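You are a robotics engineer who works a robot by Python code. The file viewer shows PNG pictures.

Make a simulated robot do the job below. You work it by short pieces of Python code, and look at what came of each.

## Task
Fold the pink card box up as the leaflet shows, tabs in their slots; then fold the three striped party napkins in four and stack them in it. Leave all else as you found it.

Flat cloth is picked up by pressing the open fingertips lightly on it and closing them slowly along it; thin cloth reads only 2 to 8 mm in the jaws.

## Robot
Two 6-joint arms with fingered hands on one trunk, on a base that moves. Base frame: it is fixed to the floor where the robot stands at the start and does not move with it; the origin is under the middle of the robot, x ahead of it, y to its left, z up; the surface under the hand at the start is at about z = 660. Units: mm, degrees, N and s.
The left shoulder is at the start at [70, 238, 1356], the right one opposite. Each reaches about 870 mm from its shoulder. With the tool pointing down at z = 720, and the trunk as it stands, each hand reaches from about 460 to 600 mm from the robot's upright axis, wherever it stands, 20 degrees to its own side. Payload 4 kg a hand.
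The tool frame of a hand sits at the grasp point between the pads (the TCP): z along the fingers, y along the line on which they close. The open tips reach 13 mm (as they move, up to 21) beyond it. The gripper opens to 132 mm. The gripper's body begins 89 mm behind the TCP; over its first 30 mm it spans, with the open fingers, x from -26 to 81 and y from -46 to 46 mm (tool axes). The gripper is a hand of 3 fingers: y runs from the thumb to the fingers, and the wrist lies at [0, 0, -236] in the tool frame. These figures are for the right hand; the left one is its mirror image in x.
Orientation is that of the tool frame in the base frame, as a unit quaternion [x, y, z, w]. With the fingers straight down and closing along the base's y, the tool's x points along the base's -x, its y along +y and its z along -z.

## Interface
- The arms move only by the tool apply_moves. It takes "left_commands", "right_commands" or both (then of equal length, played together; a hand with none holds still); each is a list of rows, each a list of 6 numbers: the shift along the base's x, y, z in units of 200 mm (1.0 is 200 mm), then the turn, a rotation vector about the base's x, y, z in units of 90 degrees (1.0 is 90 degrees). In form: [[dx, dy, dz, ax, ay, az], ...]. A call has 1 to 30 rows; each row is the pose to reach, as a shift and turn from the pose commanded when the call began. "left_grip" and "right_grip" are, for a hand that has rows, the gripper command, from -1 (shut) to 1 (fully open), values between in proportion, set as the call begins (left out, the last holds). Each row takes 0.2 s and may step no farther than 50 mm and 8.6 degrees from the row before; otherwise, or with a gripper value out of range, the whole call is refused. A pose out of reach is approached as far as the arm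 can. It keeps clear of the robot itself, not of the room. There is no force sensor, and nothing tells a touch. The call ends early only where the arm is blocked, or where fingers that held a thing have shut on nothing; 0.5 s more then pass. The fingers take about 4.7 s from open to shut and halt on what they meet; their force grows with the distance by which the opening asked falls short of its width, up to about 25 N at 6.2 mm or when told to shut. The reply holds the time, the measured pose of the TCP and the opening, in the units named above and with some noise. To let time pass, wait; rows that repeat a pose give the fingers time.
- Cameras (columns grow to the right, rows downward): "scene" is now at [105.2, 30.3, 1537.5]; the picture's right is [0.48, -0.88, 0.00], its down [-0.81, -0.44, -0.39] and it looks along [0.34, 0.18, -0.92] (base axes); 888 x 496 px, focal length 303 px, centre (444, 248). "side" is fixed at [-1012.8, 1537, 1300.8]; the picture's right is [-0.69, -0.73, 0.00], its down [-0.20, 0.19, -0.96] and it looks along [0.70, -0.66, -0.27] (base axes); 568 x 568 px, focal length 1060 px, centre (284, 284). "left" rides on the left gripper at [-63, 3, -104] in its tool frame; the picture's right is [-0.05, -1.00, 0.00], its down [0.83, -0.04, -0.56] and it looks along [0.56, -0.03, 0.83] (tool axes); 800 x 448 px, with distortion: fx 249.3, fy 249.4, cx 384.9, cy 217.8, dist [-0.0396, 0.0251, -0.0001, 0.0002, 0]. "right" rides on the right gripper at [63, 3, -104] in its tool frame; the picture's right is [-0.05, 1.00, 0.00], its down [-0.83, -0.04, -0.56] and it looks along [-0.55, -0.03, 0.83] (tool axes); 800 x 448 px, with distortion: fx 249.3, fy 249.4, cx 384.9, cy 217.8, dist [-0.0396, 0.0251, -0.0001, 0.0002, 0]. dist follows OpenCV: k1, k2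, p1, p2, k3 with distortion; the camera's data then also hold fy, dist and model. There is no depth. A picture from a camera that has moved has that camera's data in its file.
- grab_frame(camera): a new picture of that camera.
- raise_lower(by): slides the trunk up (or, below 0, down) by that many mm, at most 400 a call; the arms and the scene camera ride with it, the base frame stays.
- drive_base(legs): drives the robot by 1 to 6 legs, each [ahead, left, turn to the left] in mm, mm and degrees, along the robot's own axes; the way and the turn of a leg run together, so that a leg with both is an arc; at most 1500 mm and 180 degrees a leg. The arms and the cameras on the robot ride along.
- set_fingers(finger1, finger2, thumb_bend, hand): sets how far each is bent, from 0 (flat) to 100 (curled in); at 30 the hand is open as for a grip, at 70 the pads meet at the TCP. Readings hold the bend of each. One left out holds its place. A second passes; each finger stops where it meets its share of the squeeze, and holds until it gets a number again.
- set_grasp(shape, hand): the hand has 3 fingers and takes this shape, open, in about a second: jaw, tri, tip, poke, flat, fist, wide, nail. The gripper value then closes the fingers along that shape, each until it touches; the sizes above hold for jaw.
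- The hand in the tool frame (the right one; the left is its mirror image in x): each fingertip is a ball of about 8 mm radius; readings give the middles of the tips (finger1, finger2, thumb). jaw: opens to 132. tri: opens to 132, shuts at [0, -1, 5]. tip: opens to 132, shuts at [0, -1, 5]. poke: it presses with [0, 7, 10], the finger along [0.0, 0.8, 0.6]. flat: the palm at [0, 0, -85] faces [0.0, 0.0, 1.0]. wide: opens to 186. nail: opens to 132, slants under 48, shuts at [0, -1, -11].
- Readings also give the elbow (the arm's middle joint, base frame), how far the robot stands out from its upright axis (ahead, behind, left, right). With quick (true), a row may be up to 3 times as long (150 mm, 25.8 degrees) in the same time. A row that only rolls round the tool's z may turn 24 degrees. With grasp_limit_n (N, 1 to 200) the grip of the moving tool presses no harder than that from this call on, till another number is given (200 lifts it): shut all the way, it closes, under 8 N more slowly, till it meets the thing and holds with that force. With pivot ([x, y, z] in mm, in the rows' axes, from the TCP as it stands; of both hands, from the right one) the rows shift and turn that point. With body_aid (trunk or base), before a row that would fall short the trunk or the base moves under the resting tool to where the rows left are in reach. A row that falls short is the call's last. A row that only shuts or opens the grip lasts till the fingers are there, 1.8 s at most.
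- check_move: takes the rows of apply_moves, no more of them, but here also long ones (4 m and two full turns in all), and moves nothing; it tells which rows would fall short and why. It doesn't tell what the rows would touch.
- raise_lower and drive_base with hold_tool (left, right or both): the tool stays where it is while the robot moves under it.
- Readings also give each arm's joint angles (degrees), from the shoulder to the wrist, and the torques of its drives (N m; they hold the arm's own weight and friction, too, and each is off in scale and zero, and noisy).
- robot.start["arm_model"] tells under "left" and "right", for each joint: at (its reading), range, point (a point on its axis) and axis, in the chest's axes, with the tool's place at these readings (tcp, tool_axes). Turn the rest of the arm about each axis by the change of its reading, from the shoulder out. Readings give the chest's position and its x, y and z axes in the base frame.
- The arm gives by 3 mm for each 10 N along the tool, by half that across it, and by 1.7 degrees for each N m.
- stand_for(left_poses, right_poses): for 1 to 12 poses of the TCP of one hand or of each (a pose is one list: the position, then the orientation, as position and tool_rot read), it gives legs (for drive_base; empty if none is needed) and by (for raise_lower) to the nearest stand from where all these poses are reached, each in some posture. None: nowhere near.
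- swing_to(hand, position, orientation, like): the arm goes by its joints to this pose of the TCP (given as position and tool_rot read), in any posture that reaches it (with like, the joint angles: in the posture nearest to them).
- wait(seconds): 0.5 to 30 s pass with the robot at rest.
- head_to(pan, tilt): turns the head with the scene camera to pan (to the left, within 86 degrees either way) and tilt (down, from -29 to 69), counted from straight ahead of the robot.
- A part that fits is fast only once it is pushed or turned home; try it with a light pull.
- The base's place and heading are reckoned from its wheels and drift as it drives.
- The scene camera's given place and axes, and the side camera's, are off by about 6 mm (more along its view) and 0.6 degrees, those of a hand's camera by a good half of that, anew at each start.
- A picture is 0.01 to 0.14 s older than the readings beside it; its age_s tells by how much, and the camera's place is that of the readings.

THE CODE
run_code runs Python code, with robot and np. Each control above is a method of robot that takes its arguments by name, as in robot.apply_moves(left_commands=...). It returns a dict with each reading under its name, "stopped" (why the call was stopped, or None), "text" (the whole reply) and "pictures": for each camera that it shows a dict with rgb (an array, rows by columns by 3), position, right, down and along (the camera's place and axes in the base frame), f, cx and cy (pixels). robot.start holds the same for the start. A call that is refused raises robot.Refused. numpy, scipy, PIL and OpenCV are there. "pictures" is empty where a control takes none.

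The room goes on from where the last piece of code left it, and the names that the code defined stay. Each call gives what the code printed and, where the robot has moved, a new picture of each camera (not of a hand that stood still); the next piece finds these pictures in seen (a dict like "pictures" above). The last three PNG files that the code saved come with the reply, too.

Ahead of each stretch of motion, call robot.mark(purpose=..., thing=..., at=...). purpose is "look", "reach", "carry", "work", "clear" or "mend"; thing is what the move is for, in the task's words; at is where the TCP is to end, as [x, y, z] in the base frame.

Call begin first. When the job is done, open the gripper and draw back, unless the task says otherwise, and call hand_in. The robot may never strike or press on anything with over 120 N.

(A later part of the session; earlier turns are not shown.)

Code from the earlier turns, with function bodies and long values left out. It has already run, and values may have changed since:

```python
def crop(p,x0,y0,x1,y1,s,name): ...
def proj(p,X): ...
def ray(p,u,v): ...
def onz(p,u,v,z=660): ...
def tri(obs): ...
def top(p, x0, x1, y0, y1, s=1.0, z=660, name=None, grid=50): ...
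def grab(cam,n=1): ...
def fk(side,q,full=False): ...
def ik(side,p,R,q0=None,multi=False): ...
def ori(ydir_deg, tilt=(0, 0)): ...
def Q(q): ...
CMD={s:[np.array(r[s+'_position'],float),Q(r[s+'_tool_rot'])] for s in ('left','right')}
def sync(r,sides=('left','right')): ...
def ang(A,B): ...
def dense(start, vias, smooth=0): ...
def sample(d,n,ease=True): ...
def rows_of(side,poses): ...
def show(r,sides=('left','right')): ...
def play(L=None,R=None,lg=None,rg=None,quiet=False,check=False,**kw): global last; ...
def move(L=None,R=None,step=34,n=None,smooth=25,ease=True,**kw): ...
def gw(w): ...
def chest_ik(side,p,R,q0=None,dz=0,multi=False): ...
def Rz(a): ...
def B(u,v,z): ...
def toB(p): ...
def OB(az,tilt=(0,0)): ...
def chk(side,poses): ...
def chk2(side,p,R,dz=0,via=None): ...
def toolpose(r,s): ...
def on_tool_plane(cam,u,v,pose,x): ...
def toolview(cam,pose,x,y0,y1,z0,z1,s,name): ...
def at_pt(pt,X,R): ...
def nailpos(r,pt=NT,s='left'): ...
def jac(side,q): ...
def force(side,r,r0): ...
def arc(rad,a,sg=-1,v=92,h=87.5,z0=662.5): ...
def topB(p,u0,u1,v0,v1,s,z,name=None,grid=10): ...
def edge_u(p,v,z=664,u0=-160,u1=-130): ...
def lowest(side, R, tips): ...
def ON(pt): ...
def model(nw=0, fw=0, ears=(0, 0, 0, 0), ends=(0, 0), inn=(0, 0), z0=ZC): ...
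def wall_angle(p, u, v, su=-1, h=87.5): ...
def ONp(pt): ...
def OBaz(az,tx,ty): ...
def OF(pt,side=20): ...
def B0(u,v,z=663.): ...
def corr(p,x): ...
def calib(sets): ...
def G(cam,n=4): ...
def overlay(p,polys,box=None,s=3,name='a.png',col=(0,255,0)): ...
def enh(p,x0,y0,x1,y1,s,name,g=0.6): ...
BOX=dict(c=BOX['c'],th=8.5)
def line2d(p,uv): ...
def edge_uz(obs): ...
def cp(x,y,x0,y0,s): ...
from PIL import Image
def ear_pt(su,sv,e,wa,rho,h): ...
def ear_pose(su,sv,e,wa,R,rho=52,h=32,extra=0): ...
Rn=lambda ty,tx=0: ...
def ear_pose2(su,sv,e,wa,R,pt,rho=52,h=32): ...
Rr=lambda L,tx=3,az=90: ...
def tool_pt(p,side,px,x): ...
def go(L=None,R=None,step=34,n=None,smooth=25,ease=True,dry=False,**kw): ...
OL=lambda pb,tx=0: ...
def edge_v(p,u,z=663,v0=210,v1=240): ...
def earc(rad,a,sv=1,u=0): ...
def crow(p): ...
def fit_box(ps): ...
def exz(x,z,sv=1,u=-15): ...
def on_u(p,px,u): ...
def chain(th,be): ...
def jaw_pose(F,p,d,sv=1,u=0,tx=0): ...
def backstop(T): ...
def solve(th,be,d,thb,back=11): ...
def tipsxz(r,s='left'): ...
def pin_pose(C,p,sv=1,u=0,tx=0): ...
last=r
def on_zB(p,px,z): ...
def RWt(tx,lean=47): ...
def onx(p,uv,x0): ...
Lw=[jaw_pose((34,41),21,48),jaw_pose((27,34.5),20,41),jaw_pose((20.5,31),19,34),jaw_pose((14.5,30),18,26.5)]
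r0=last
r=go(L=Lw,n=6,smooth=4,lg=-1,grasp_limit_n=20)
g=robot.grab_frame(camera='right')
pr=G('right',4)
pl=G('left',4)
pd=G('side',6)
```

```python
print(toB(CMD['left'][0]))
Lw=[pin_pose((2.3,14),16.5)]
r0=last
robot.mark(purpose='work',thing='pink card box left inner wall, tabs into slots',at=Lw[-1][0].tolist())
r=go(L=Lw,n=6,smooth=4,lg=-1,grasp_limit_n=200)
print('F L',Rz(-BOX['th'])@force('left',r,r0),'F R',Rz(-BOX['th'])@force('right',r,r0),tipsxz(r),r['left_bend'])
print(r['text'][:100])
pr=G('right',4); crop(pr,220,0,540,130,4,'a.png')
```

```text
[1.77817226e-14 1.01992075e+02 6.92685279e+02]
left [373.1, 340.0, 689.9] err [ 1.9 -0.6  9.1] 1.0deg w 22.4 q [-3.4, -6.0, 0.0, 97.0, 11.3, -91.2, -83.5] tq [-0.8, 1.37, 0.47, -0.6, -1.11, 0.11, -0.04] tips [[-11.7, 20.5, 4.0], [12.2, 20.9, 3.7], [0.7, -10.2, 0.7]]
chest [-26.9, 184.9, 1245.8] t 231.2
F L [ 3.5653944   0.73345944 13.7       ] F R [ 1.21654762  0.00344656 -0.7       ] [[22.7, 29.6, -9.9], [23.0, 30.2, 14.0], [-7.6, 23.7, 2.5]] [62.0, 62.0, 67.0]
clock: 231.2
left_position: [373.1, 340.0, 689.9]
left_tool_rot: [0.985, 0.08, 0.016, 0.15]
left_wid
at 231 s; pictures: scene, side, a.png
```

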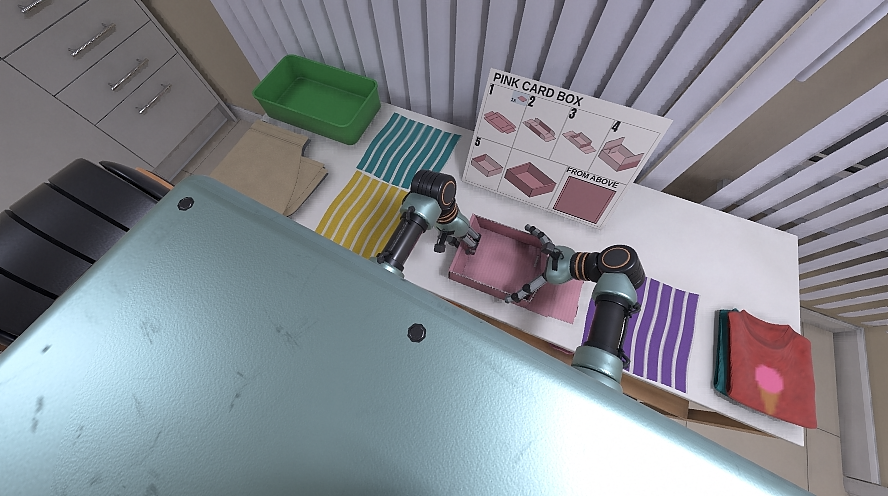

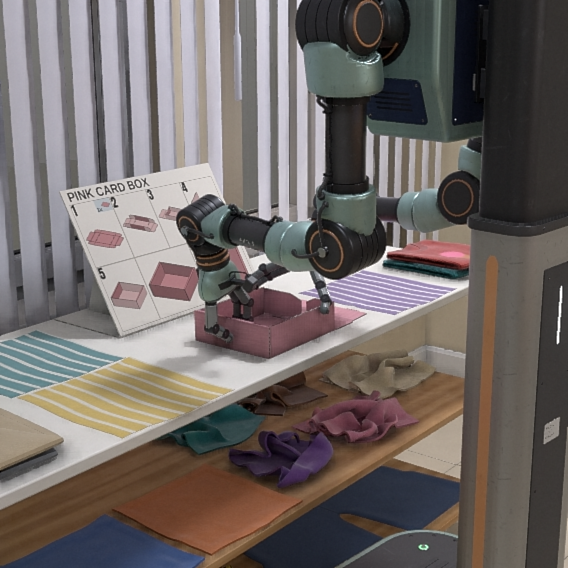

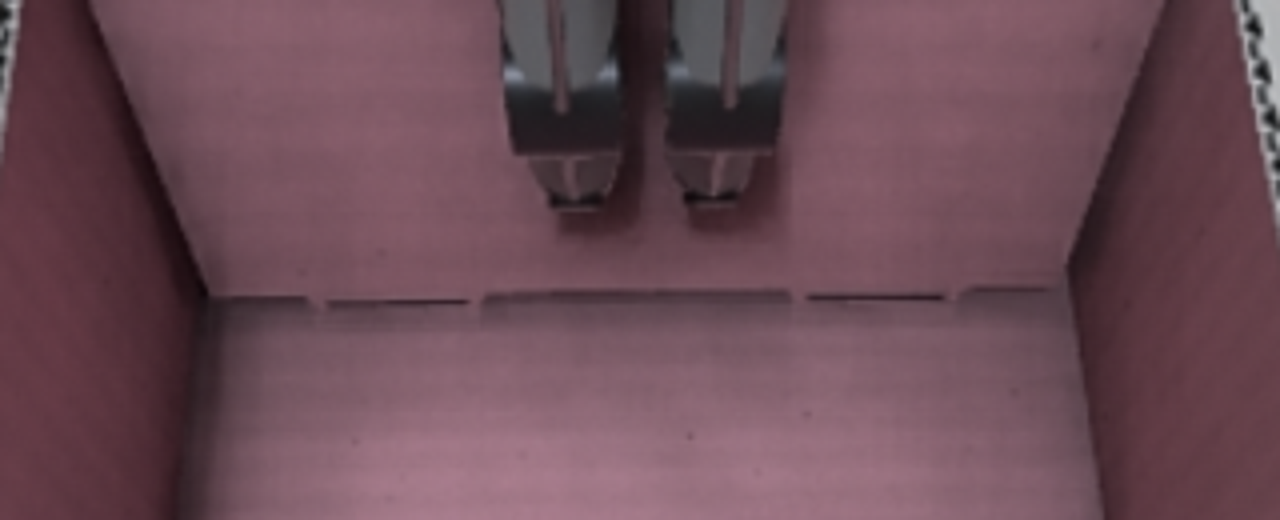

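```python
TC=np.array([0.3,-10.2+8*0.96,0.7+8*0.28])  # thumb contact point in the tool frame
print(toB(np.array(last['left_position'])+Q(last['left_tool_rot'])@TC))
X=exz(-0.8,24.8,1,0)
Lw=[at_pt(TC,X,OB(-90,(0,19))),at_pt(TC,X+[0,0,0.5],OB(-90,(0,32)))]
r0=last
robot.mark(purpose='work',thing='pink card box left inner wall, tabs into slots',at=Lw[-1][0].tolist())
r=go(L=Lw,n=9,smooth=4,lg=-1)
print('F L',Rz(-BOX['th'])@force('left',r,r0),'F R',Rz(-BOX['th'])@force('right',r,r0),tipsxz(r),r['left_bend'])
print(r['text'][:100])
pr=G('right',4); crop(pr,220,0,540,130,4,'a.png')
pd=G('side',6); crop(pd,185,280,380,365,6,'b.png')
```

```text
[  2.14325591 102.06289206 686.34456913]
left [370.2, 342.5, 690.4] err [-0.5  0.7 -1.2] 0.3deg w 21.3 q [-4.8, 4.1, 0.0, 94.3, 35.7, -85.9, -84.3] tq [8.16, 0.63, 0.49, 4.19, 0.55, -0.17, -0.05] tips [[-11.5, 21.5, 6.0], [12.2, 23.0, 5.8], [-0.8, -8.3, -0.4]]
chest [-24.5, 185.9, 1245.6] t 233.5
F L [ -5.2592095   -0.55741852 -14.8       ] F R [-3.51863654  0.17087109  2.4       ] [[20.5, 34.1, -12.0], [21.6, 35.1, 11.7], [-8.2, 23.9, -1.5]] [61.0, 61.0, 67.0]
clock: 233.5
left_position: [370.2, 342.5, 690.4]
left_tool_rot: [0.958, 0.08, 0.022, 0.273]
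left_wi
at 233 s; pictures: scene, left, side, a.png, b.png
```

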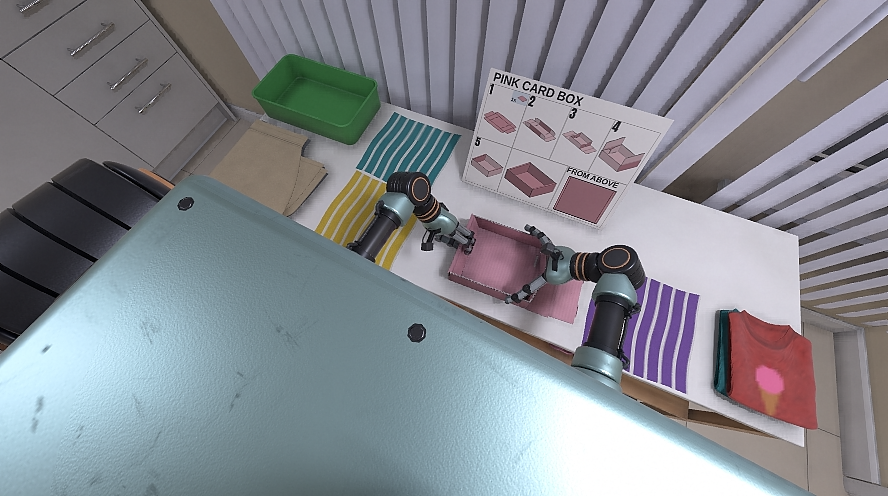

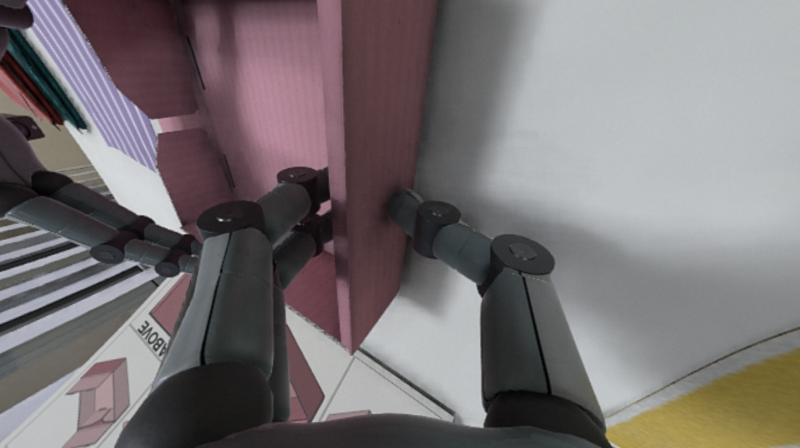

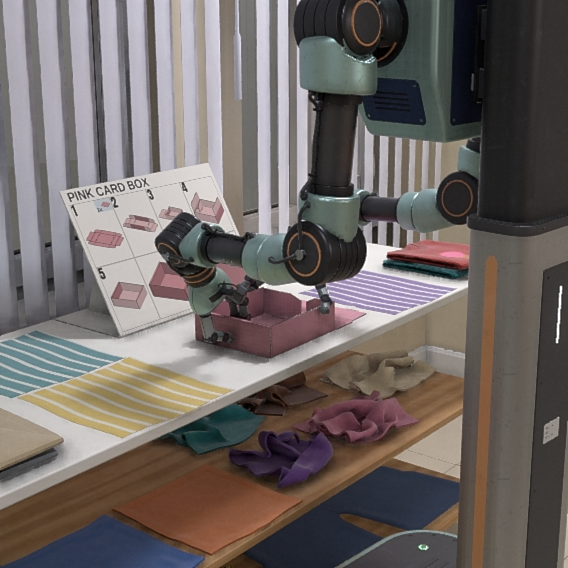

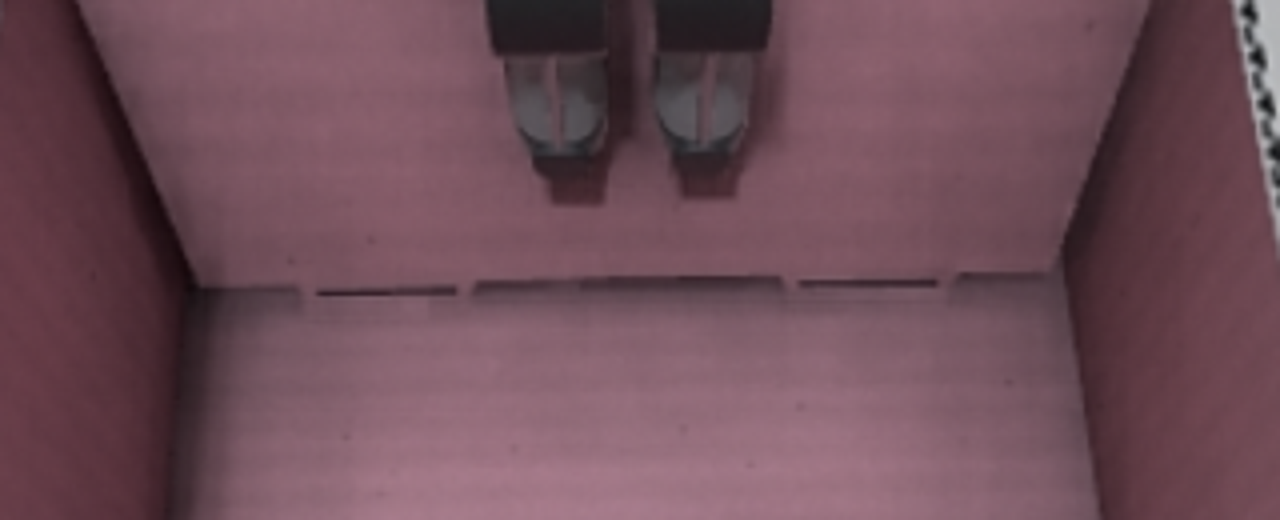

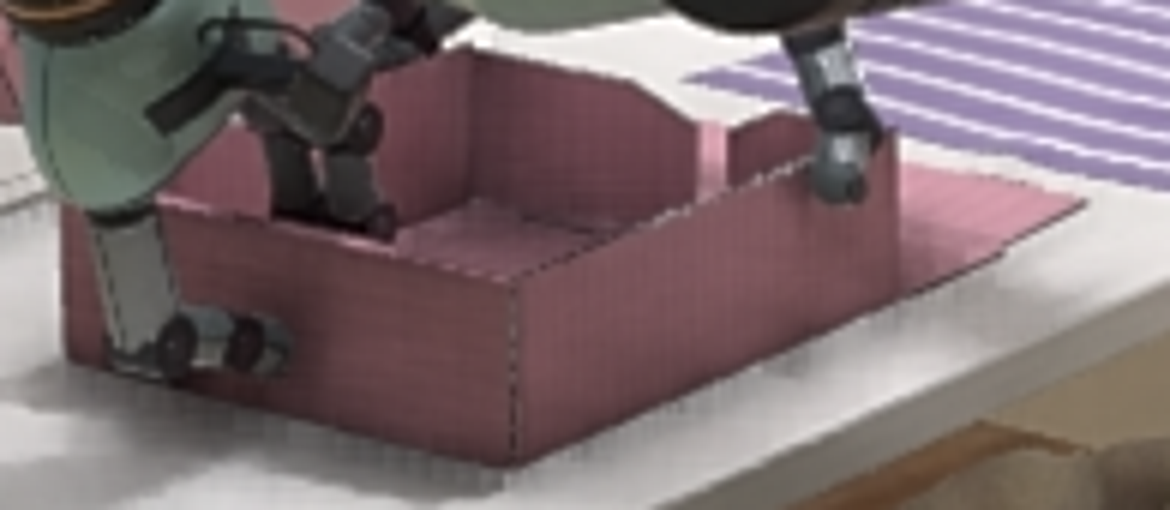

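```python
Lw=[pin_pose((2.5,25),22),pin_pose((2.7,13),13)]
go(L=Lw,n=6,smooth=4,dry=True)
r0=last
robot.mark(purpose='work',thing='pink card box left inner wall, tabs into slots',at=Lw[-1][0].tolist())
r=go(L=Lw,n=6,smooth=4,lg=gw(32))
print(tipsxz(r),r['left_bend'])
r=play(L=[Lw[-1]],lg=-1)
print('F L',Rz(-BOX['th'])@force('left',r,r0),'F R',Rz(-BOX['th'])@force('right',r,r0),tipsxz(r),r['left_bend'])
print(r['text'][:100])
pr=G('right',4); crop(pr,220,0,540,130,4,'a.png')
pd=G('side',6); crop(pd,185,280,380,365,6,'b.png')
```

```text
in reach, 6 rows
left [371.3, 340.4, 680.1] err [0.  0.4 0.2] 0.2deg w 31.9 q [-3.5, -8.9, 0.0, 95.8, 4.2, -90.8, -83.9] tq [5.69, -1.48, 0.51, 3.68, -0.3, -0.08, -0.05] tips [[-12.5, 28.1, 4.9], [12.1, 28.2, 5.3], [0.3, -14.3, 0.5]]
chest [-24.9, 185.4, 1245.6] t 235.2
[[29.8, 19.2, -12.3], [29.9, 18.9, 12.3], [-12.5, 13.9, 0.4]] [58.0, 58.0, 64.0]
left [371.1, 340.7, 679.1] err [-0.2  0.7 -0.8] 0.2deg w 21.6 q [-3.5, -8.9, 0.0, 95.7, 4.2, -90.6, -83.9] tq [7.16, -2.5, 0.46, 4.05, 0.22, -0.13, -0.02] tips [[-12.2, 25.3, 5.1], [11.9, 25.4, 4.6], [-0.6, -9.2, 3.1]]
chest [-24.7, 185.7, 1245.6] t 236.6
F L [ 2.02629001  4.32945133 -0.2       ] F R [ 1.03533686  0.13445289 -0.6       ] [[26.8, 17.4, -12.2], [26.7, 17.9, 11.9], [-7.3, 11.5, -0.7]] [60.0, 60.0, 68.0]
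clock: 236.6
left_position: [371.1, 340.7, 679.1]
left_tool_rot: [0.99, 0.082, 0.01, 0.114]
left_wid
at 237 s; pictures: scene, left, side, a.png, b.png
```

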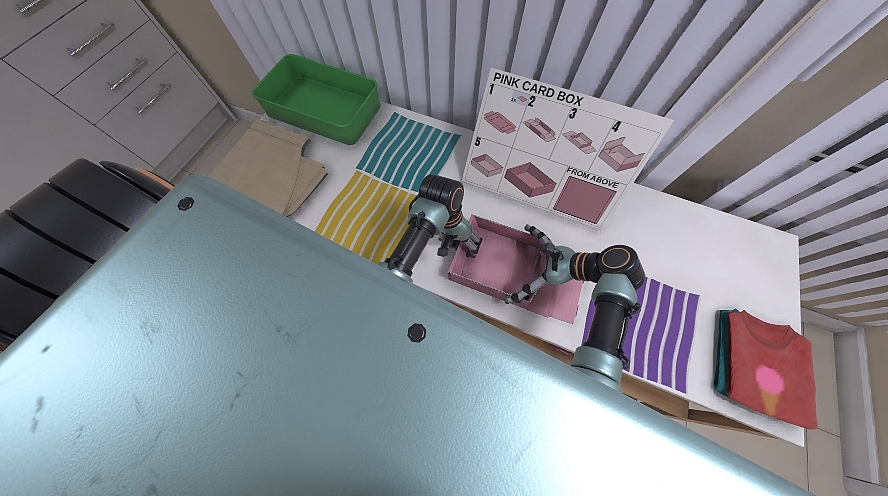

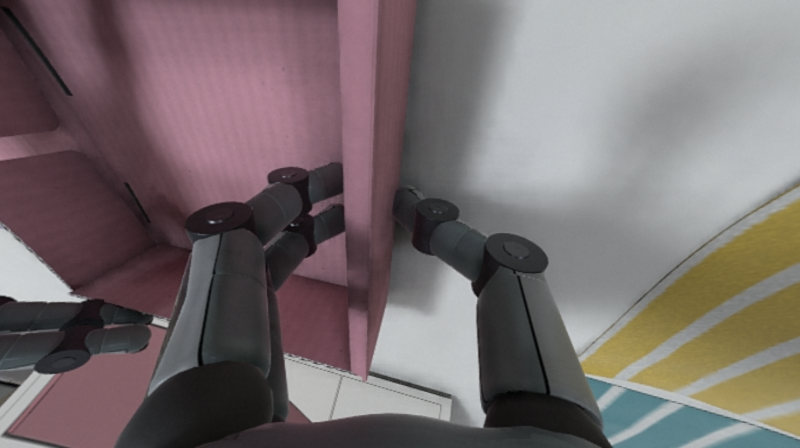

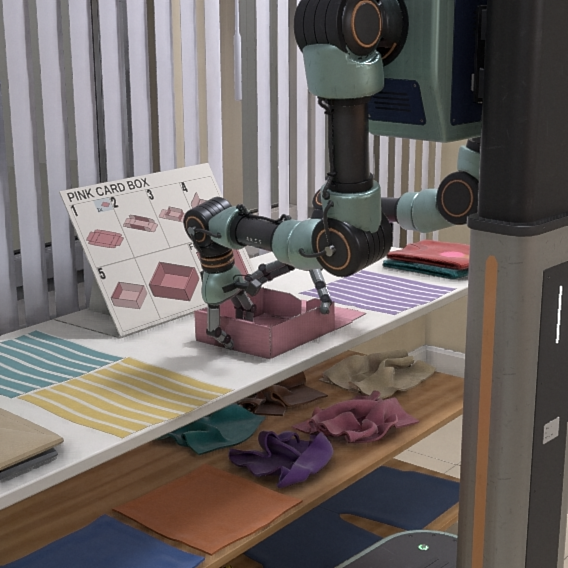

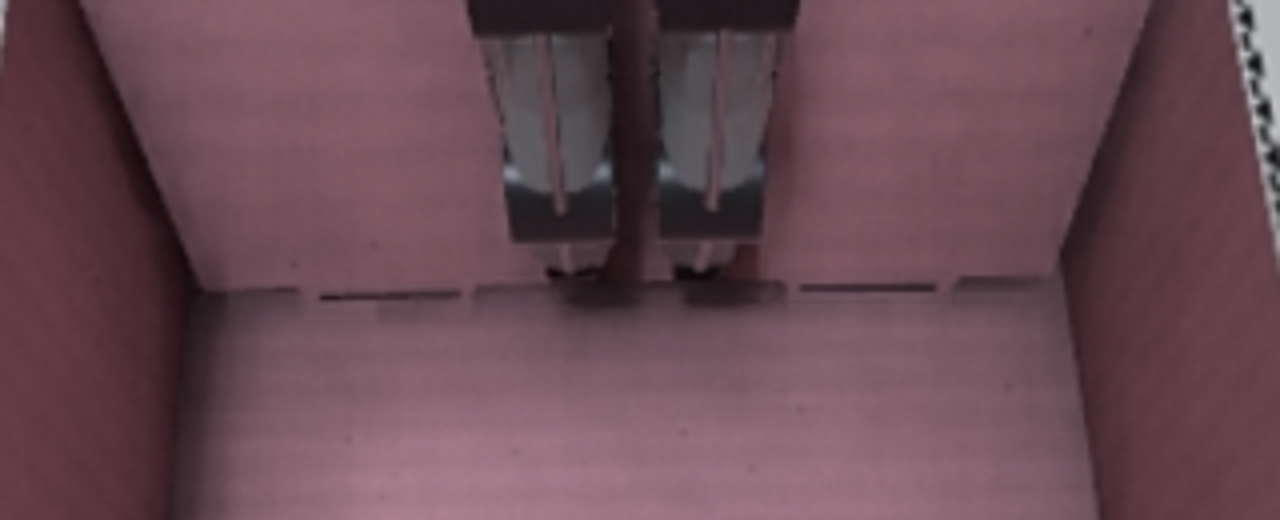

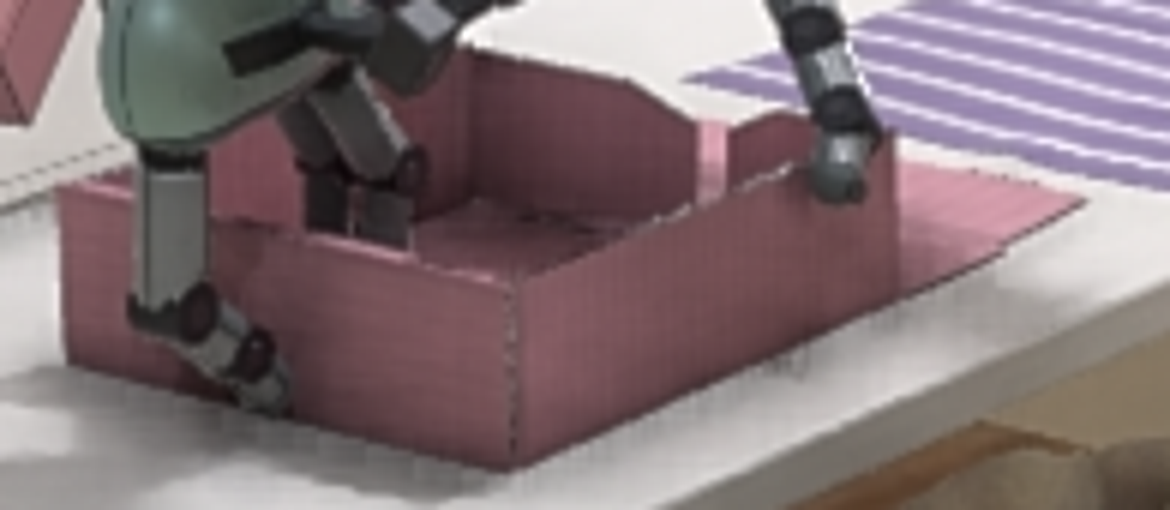

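```python
r=robot.wait(seconds=2); last=r; show(r); print(tipsxz(r),r['left_bend'],r['right_bend'])
pr=G('right',8); 
im=pr['rgb'][55:100,260:500].astype(float); im=(im-im.min())/(im.max()-im.min())*255
Image.fromarray(im.astype(np.uint8)).resize((1440,270),Image.BICUBIC).save('a.png')
pl=G('left',8); crop(pl,280,0,460,448,3,'b.png')
```

```text
left [371.2, 340.6, 679.3] err [-0.1  0.6 -0.6] 0.2deg w 21.3 q [-3.5, -8.9, 0.0, 95.8, 4.2, -90.6, -83.9] tq [7.56, -2.43, 0.47, 4.13, 0.2, -0.09, -0.02] tips [[-12.2, 25.3, 5.1], [11.9, 25.4, 4.6], [-0.6, -9.2, 3.1]]
right [394.9, 196.6, 713.4] err [-0.5  0.3 -0.1] 0.3deg w 175.0 q [3.6, -8.2, 0.0, 81.8, 38.5, -88.7, -9.1] tq [6.03, -1.81, 0.11, 4.98, 0.0, 0.16, 0.0] tips [[11.8, 93.7, -8.4], [-11.9, 96.9, -9.1], [-0.4, -96.9, -10.9]]
chest [-24.7, 185.7, 1245.6] t 238.7
[[26.9, 17.6, -12.1], [26.8, 18.1, 12.0], [-7.2, 11.7, -0.6]] [60.0, 60.0, 68.0] [11.0, 8.0, 0.0]
at 239 s; pictures: scene, side, a.png, b.png
```

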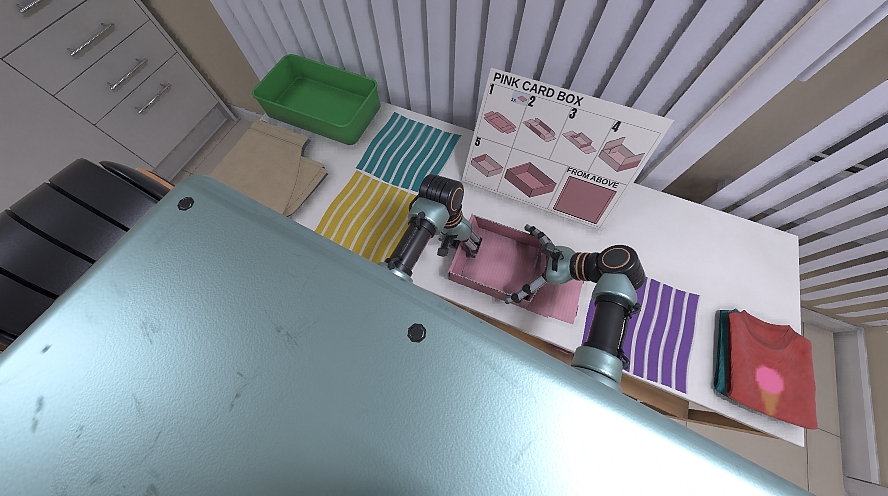

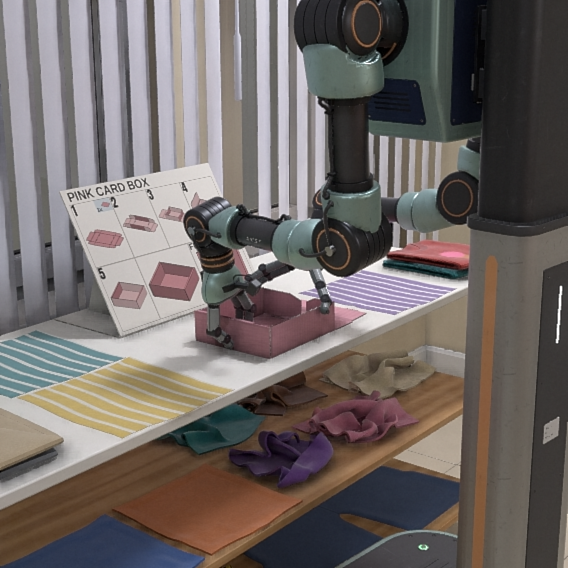

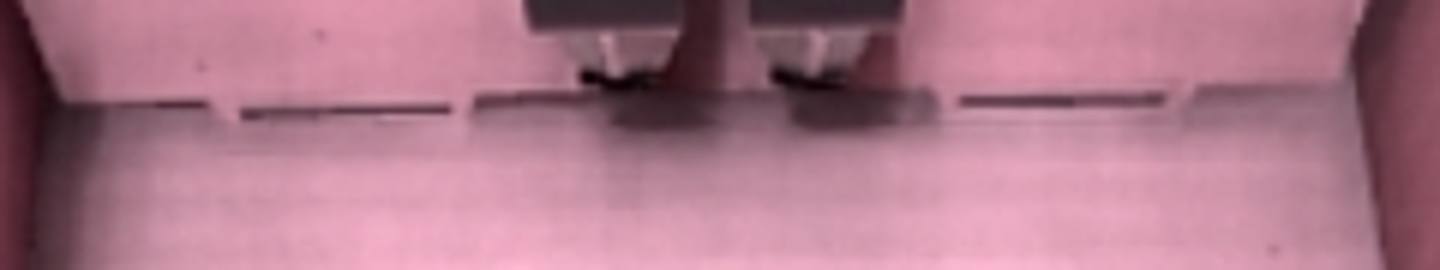

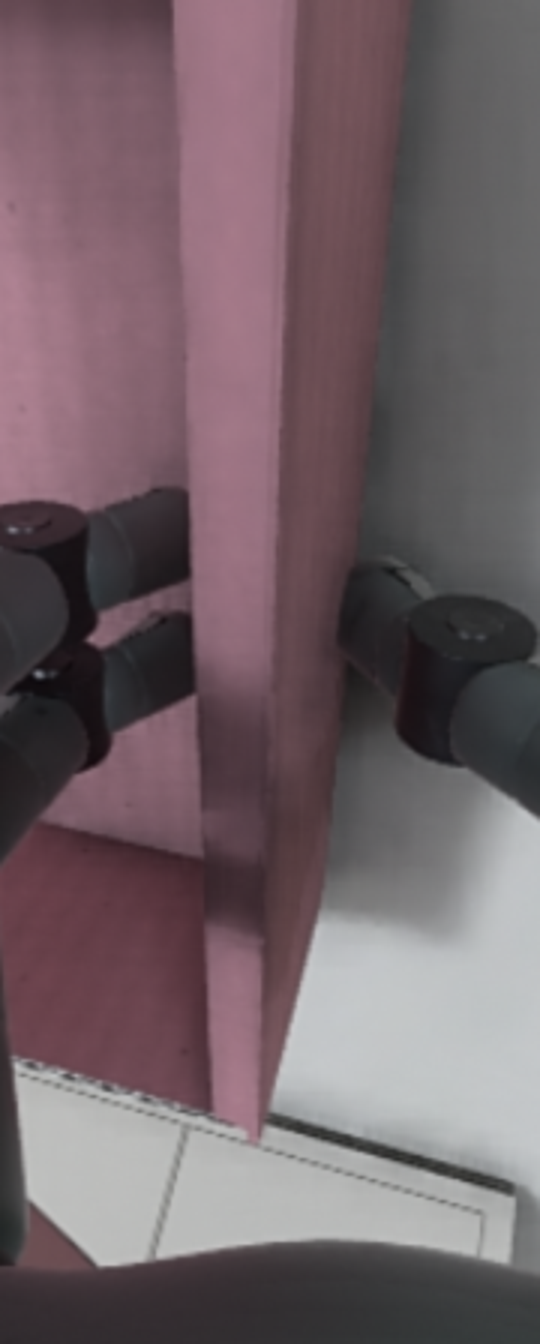

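```python
for px in [(260+62/6,55+101/6),(260+1345/6,55+78/6),(260+340/6,55+135/6),(260+1060/6,55+123/6),(260+700/6,55+92/6)]:
    print([ tuple(np.round([102.5-X[1],X[2]-662.5,X[0]],1).tolist()) for X in [toB(onz(pr,px[0],px[1],z)) for z in (663,666,669,672)]])
print(toB(pl['position']))
# roll edges in left cam
for px in [(280+180/3,200/3),(280+290/3,200/3),(280+203/3,850/3),(280+265/3,850/3),(280+213/3,1110/3),(280+258/3,1138/3)]:
    print([ tuple(np.round([102.5-X[1],X[2]-662.5,X[0]],1).tolist()) for X in [toB(onz(pl,px[0],px[1],z)) for z in (720,723,726)]])
im=topB(pr,-110,110,-130,130,4,663,None); Image.fromarray(np.clip(255*(im/255.)**0.6,0,255).astype(np.uint8)).save('a.png')
ps=G('scene',8); crop(ps,435,200,515,300,10,'b.png')
pd=G('side',8); crop(pd,185,295,290,365,11,'c.png')
```

```text
[(17.2, 0.5, -86.0), (20.1, 3.5, -84.5), (23.0, 6.5, -82.9), (25.9, 9.5, -81.4)]
[(17.9, 0.5, 87.2), (20.8, 3.5, 85.6), (23.6, 6.5, 84.0), (26.5, 9.5, 82.4)]
[(23.9, 0.5, -48.6), (26.6, 3.5, -47.7), (29.4, 6.5, -46.9), (32.2, 9.5, -46.0)]
[(24.5, 0.5, 47.6), (27.2, 3.5, 46.7), (30.0, 6.5, 45.8), (32.8, 9.5, 45.0)]
[(18.4, 0.5, -0.5), (21.3, 3.5, -0.5), (24.1, 6.5, -0.5), (27.0, 9.5, -0.5)]
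[-63.01550601 121.68954838 780.2       ]
[(4.9, 57.5, -59.9), (3.7, 60.5, -60.1), (2.5, 63.5, -60.2)]
[(-3.5, 57.5, -60.4), (-4.2, 60.5, -60.5), (-5.0, 63.5, -60.7)]
[(5.1, 57.5, 10.4), (3.9, 60.5, 6.7), (2.7, 63.5, 3.0)]
[(-2.9, 57.5, 7.8), (-3.7, 60.5, 4.3), (-4.5, 63.5, 0.8)]
[(5.5, 57.5, 78.8), (4.2, 60.5, 71.7), (3.0, 63.5, 64.6)]
[(-3.0, 57.5, 84.6), (-3.8, 60.5, 77.3), (-4.6, 63.5, 69.9)]
at 239 s; pictures: a.png, b.png, c.png
```

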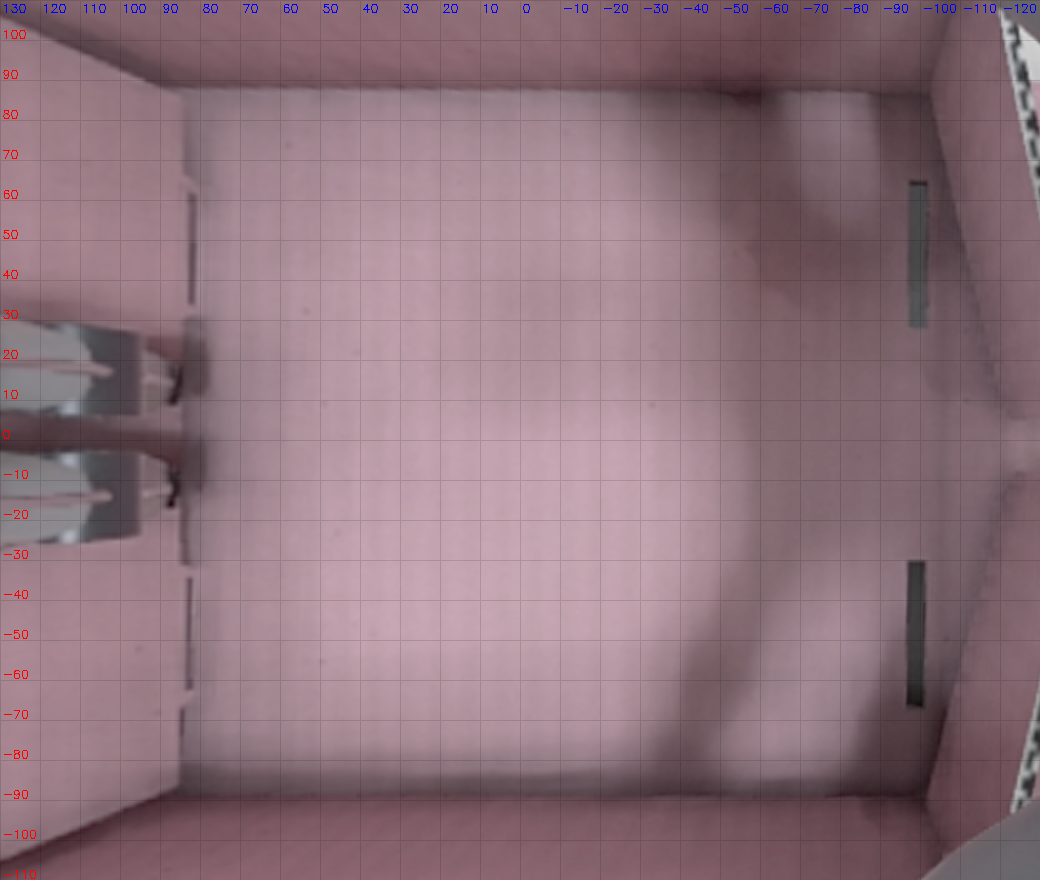

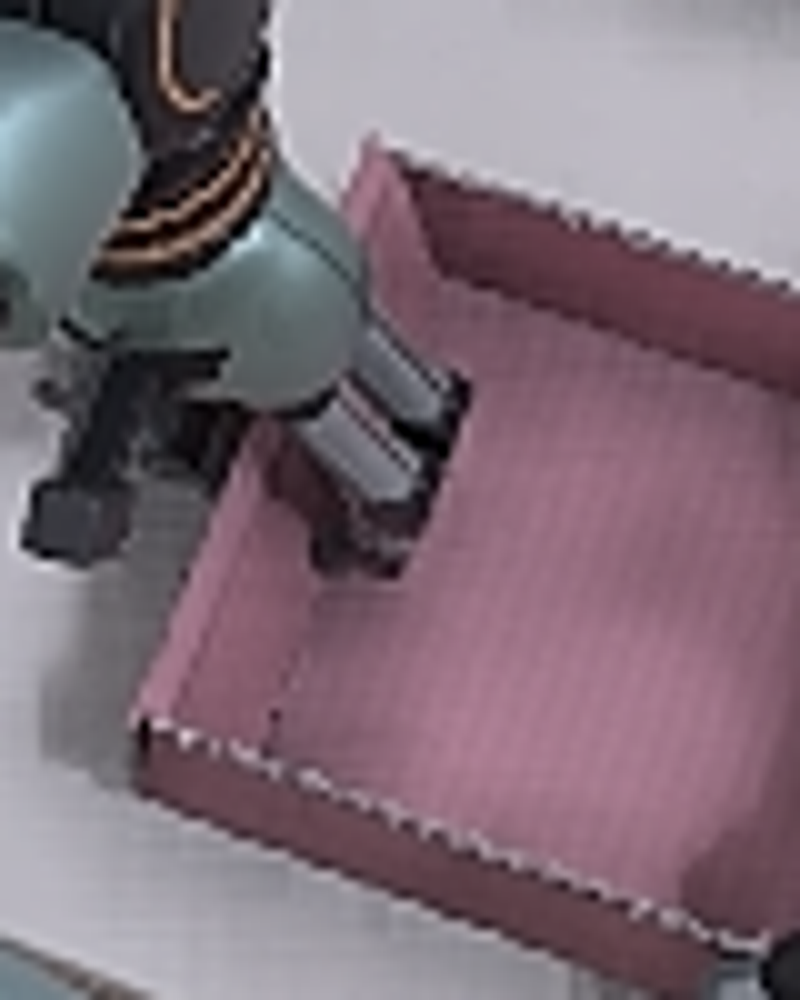

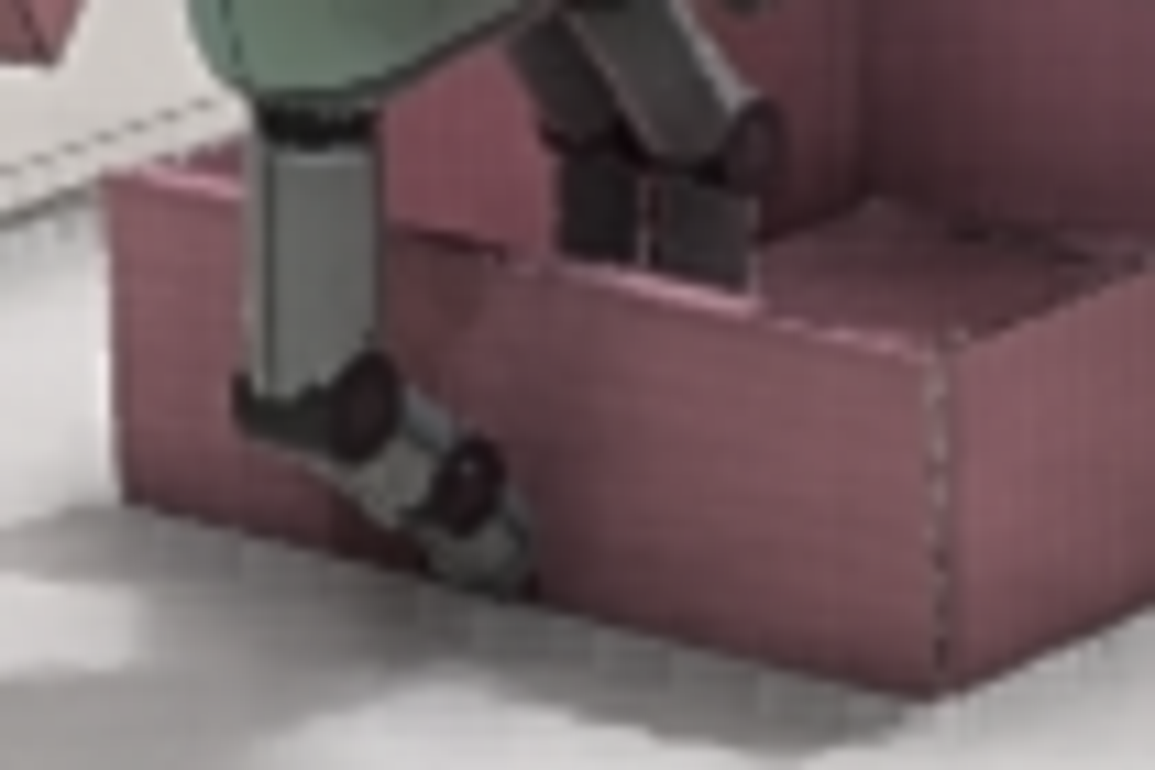

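```python
Lw=[pin_pose((-3.5,14.5),18)]
r0=last
robot.mark(purpose='work',thing='pink card box left inner wall, tabs into slots',at=Lw[-1][0].tolist())
r=go(L=Lw,R=[tuple(CMD['right'])],n=6,smooth=4,rg=0.85,grasp_limit_n=200)
print('F L',Rz(-BOX['th'])@force('left',r,r0),'F R',Rz(-BOX['th'])@force('right',r,r0),tipsxz(r),r['left_bend'],r['right_bend'])
print(r['text'][:100])
pr=G('right',4); crop(pr,220,0,540,130,4,'a.png')
im=topB(pr,-110,110,-130,130,4,663,None); Image.fromarray(np.clip(255*(im/255.)**0.6,0,255).astype(np.uint8)).save('b.png')
```

```text
left [370.2, 344.5, 679.8] err [ 0.  -2.  -1.5] 0.3deg w 21.1 q [-4.0, -4.6, 0.0, 95.8, 13.4, -89.7, -83.6] tq [8.03, 2.6, 0.44, 4.06, -0.51, -0.16, -0.01] tips [[-11.5, 25.4, 5.4], [12.2, 26.2, 4.6], [-0.2, -8.2, 1.9]]
right [395.4, 198.0, 713.9] err [0.  1.7 0.4] 0.4deg w 173.1 q [3.5, -8.4, 0.0, 81.9, 38.4, -88.5, -9.2] tq [5.07, 0.23, -0.23, 5.11, -0.72, -0.06, 0.02] tips [[12.2, 90.7, -6.2], [-12.0, 93.0, -8.5], [-0.4, -96.9, -10.9]]
chest [-24.6, 185.6, 1245.6] t 240.4
F L [-1.83473957 -8.11010054  0.1       ] F R [ 2.32407     3.67269637 -0.3       ] [[22.9, 20.1, -11.7], [23.3, 21.1, 12.0], [-10.1, 12.9, -0.5]] [59.0, 59.0, 69.0] [14.0, 11.0, 0.0]
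clock: 240.4
left_position: [370.2, 344.5, 679.8]
left_tool_rot: [0.984, 0.082, 0.014, 0.157]
left_w
at 240 s; pictures: scene, left, side, a.png, b.png
```

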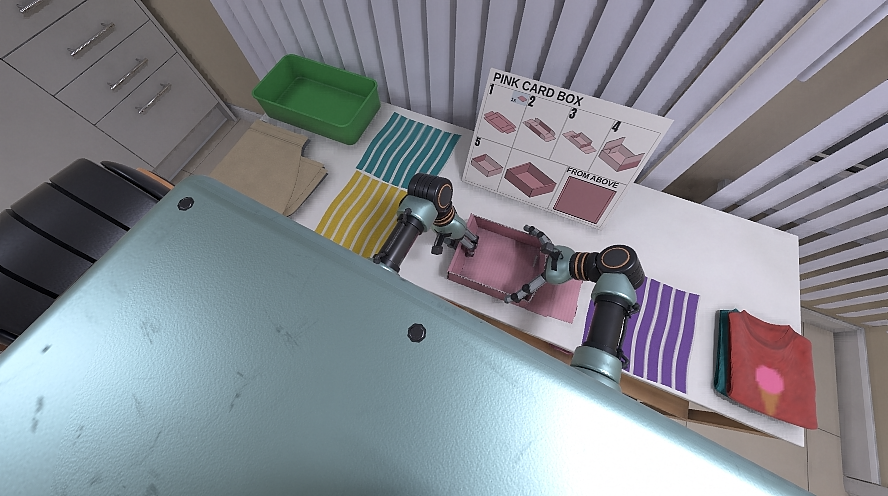

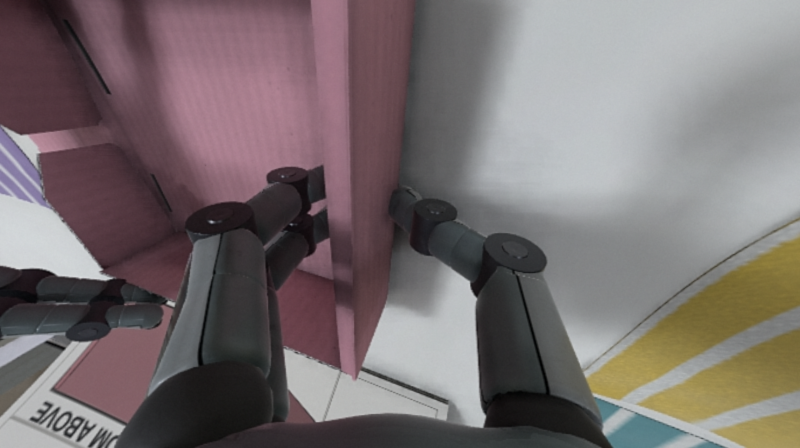

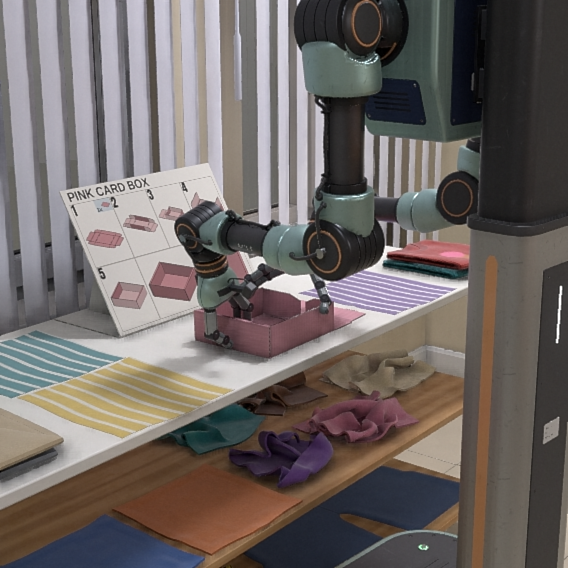

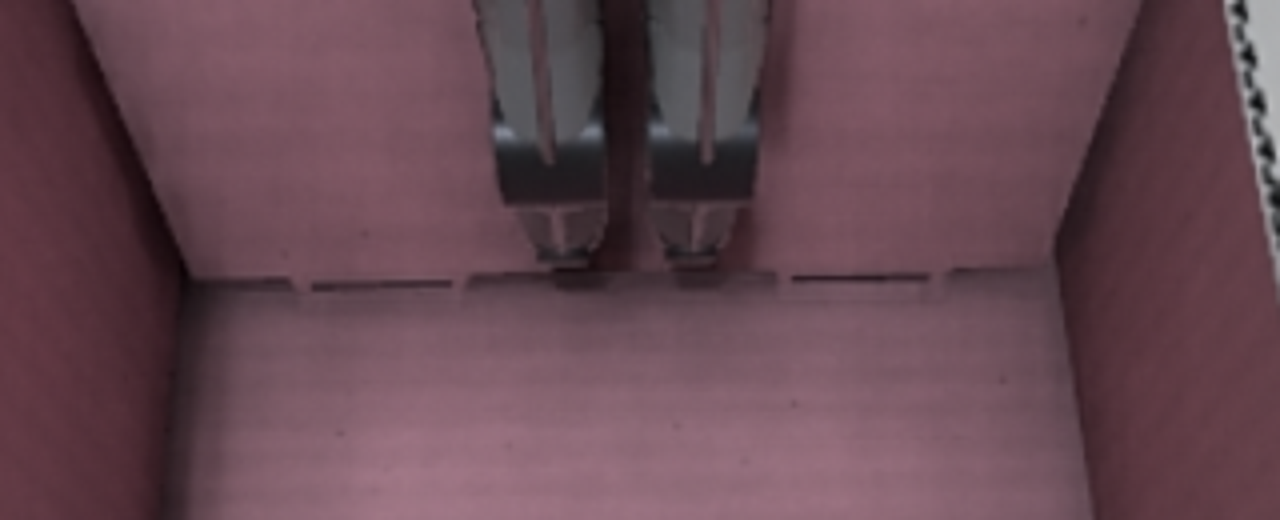

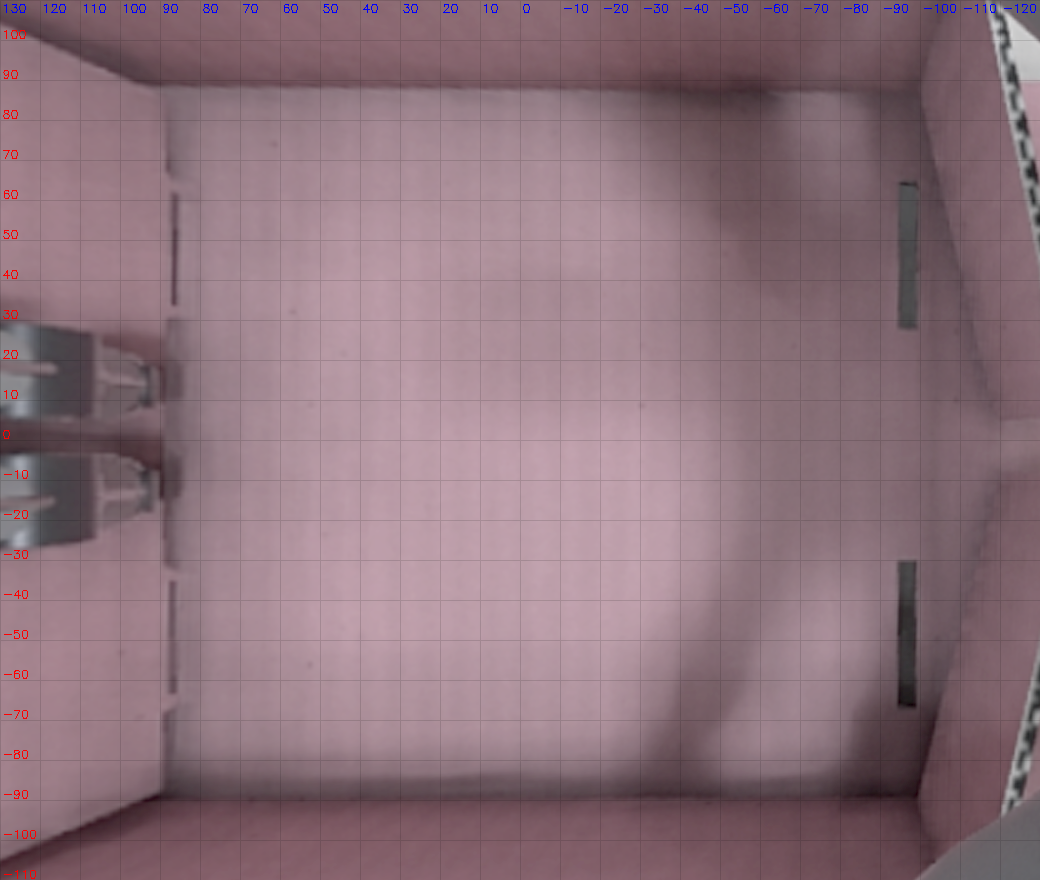

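```python
TC=np.array([0,-1.5,4.2]); X=CMD['left'][0]+CMD['left'][1]@TC; print(toB(X))
Lw=[at_pt(TC,X+Rz(BOX['th'])@np.array([0,1,1.0]),OB(-90,(0,29)))]
pR=CMD['right'][0]+Rz(BOX['th'])@np.array([0,-3,0])
r0=last
robot.mark(purpose='work',thing='pink card box left inner wall, tabs into slots',at=Lw[-1][0].tolist())
r=go(L=Lw,R=[(pR,CMD['right'][1])],n=8,smooth=4,lg=-1,rg=0.81)
print('F L',Rz(-BOX['th'])@force('left',r,r0),'F R',Rz(-BOX['th'])@force('right',r,r0),tipsxz(r),r['left_bend'],r['right_bend'])
print(r['text'][:100])
pr=G('right',4); crop(pr,220,0,540,130,4,'a.png')
im=topB(pr,-110,110,-130,130,4,663,None); Image.fromarray(np.clip(255*(im/255.)**0.6,0,255).astype(np.uint8)).save('b.png')
```

```text
[1.86427912e-14 1.07519290e+02 6.76821791e+02]
left [369.8, 347.8, 680.5] err [-0.1 -0.5 -1.7] 0.3deg w 15.7 q [-4.6, 3.2, 0.0, 93.4, 32.1, -85.5, -84.6] tq [7.1, 2.44, 0.47, 4.35, 0.32, -0.05, -0.06] tips [[-12.2, 18.8, 2.9], [12.3, 19.3, 2.5], [0.2, -3.1, 0.9]]
right [395.9, 195.2, 715.1] err [0.  1.9 1.6] 0.3deg w 169.8 q [3.6, -7.9, 0.0, 81.9, 38.9, -88.8, -9.1] tq [5.08, 1.15, 0.05, 4.56, -0.97, 0.4, 0.05] tips [[12.3, 84.0, -1.4], [-11.7, 96.1, -7.3], [-0.4, -96.9, -10.9]]
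chest [-24.9, 186.2, 1245.6] t 242.4
F L [ 2.2357241   0.03921388 -1.9       ] F R [-1.62917357  0.57078321  2.8       ] [[11.6, 24.6, -12.3], [11.8, 25.2, 12.2], [-8.5, 15.7, 0.0]] [64.0, 64.0, 73.0] [21.0, 10.0, 0.0]
clock: 242.4
left_position: [369.8, 347.8, 680.5]
left_tool_rot: [0.965, 0.081, 0.021, 0.25]
left_wi
at 243 s; pictures: scene, right, left, side, a.png, b.png
```

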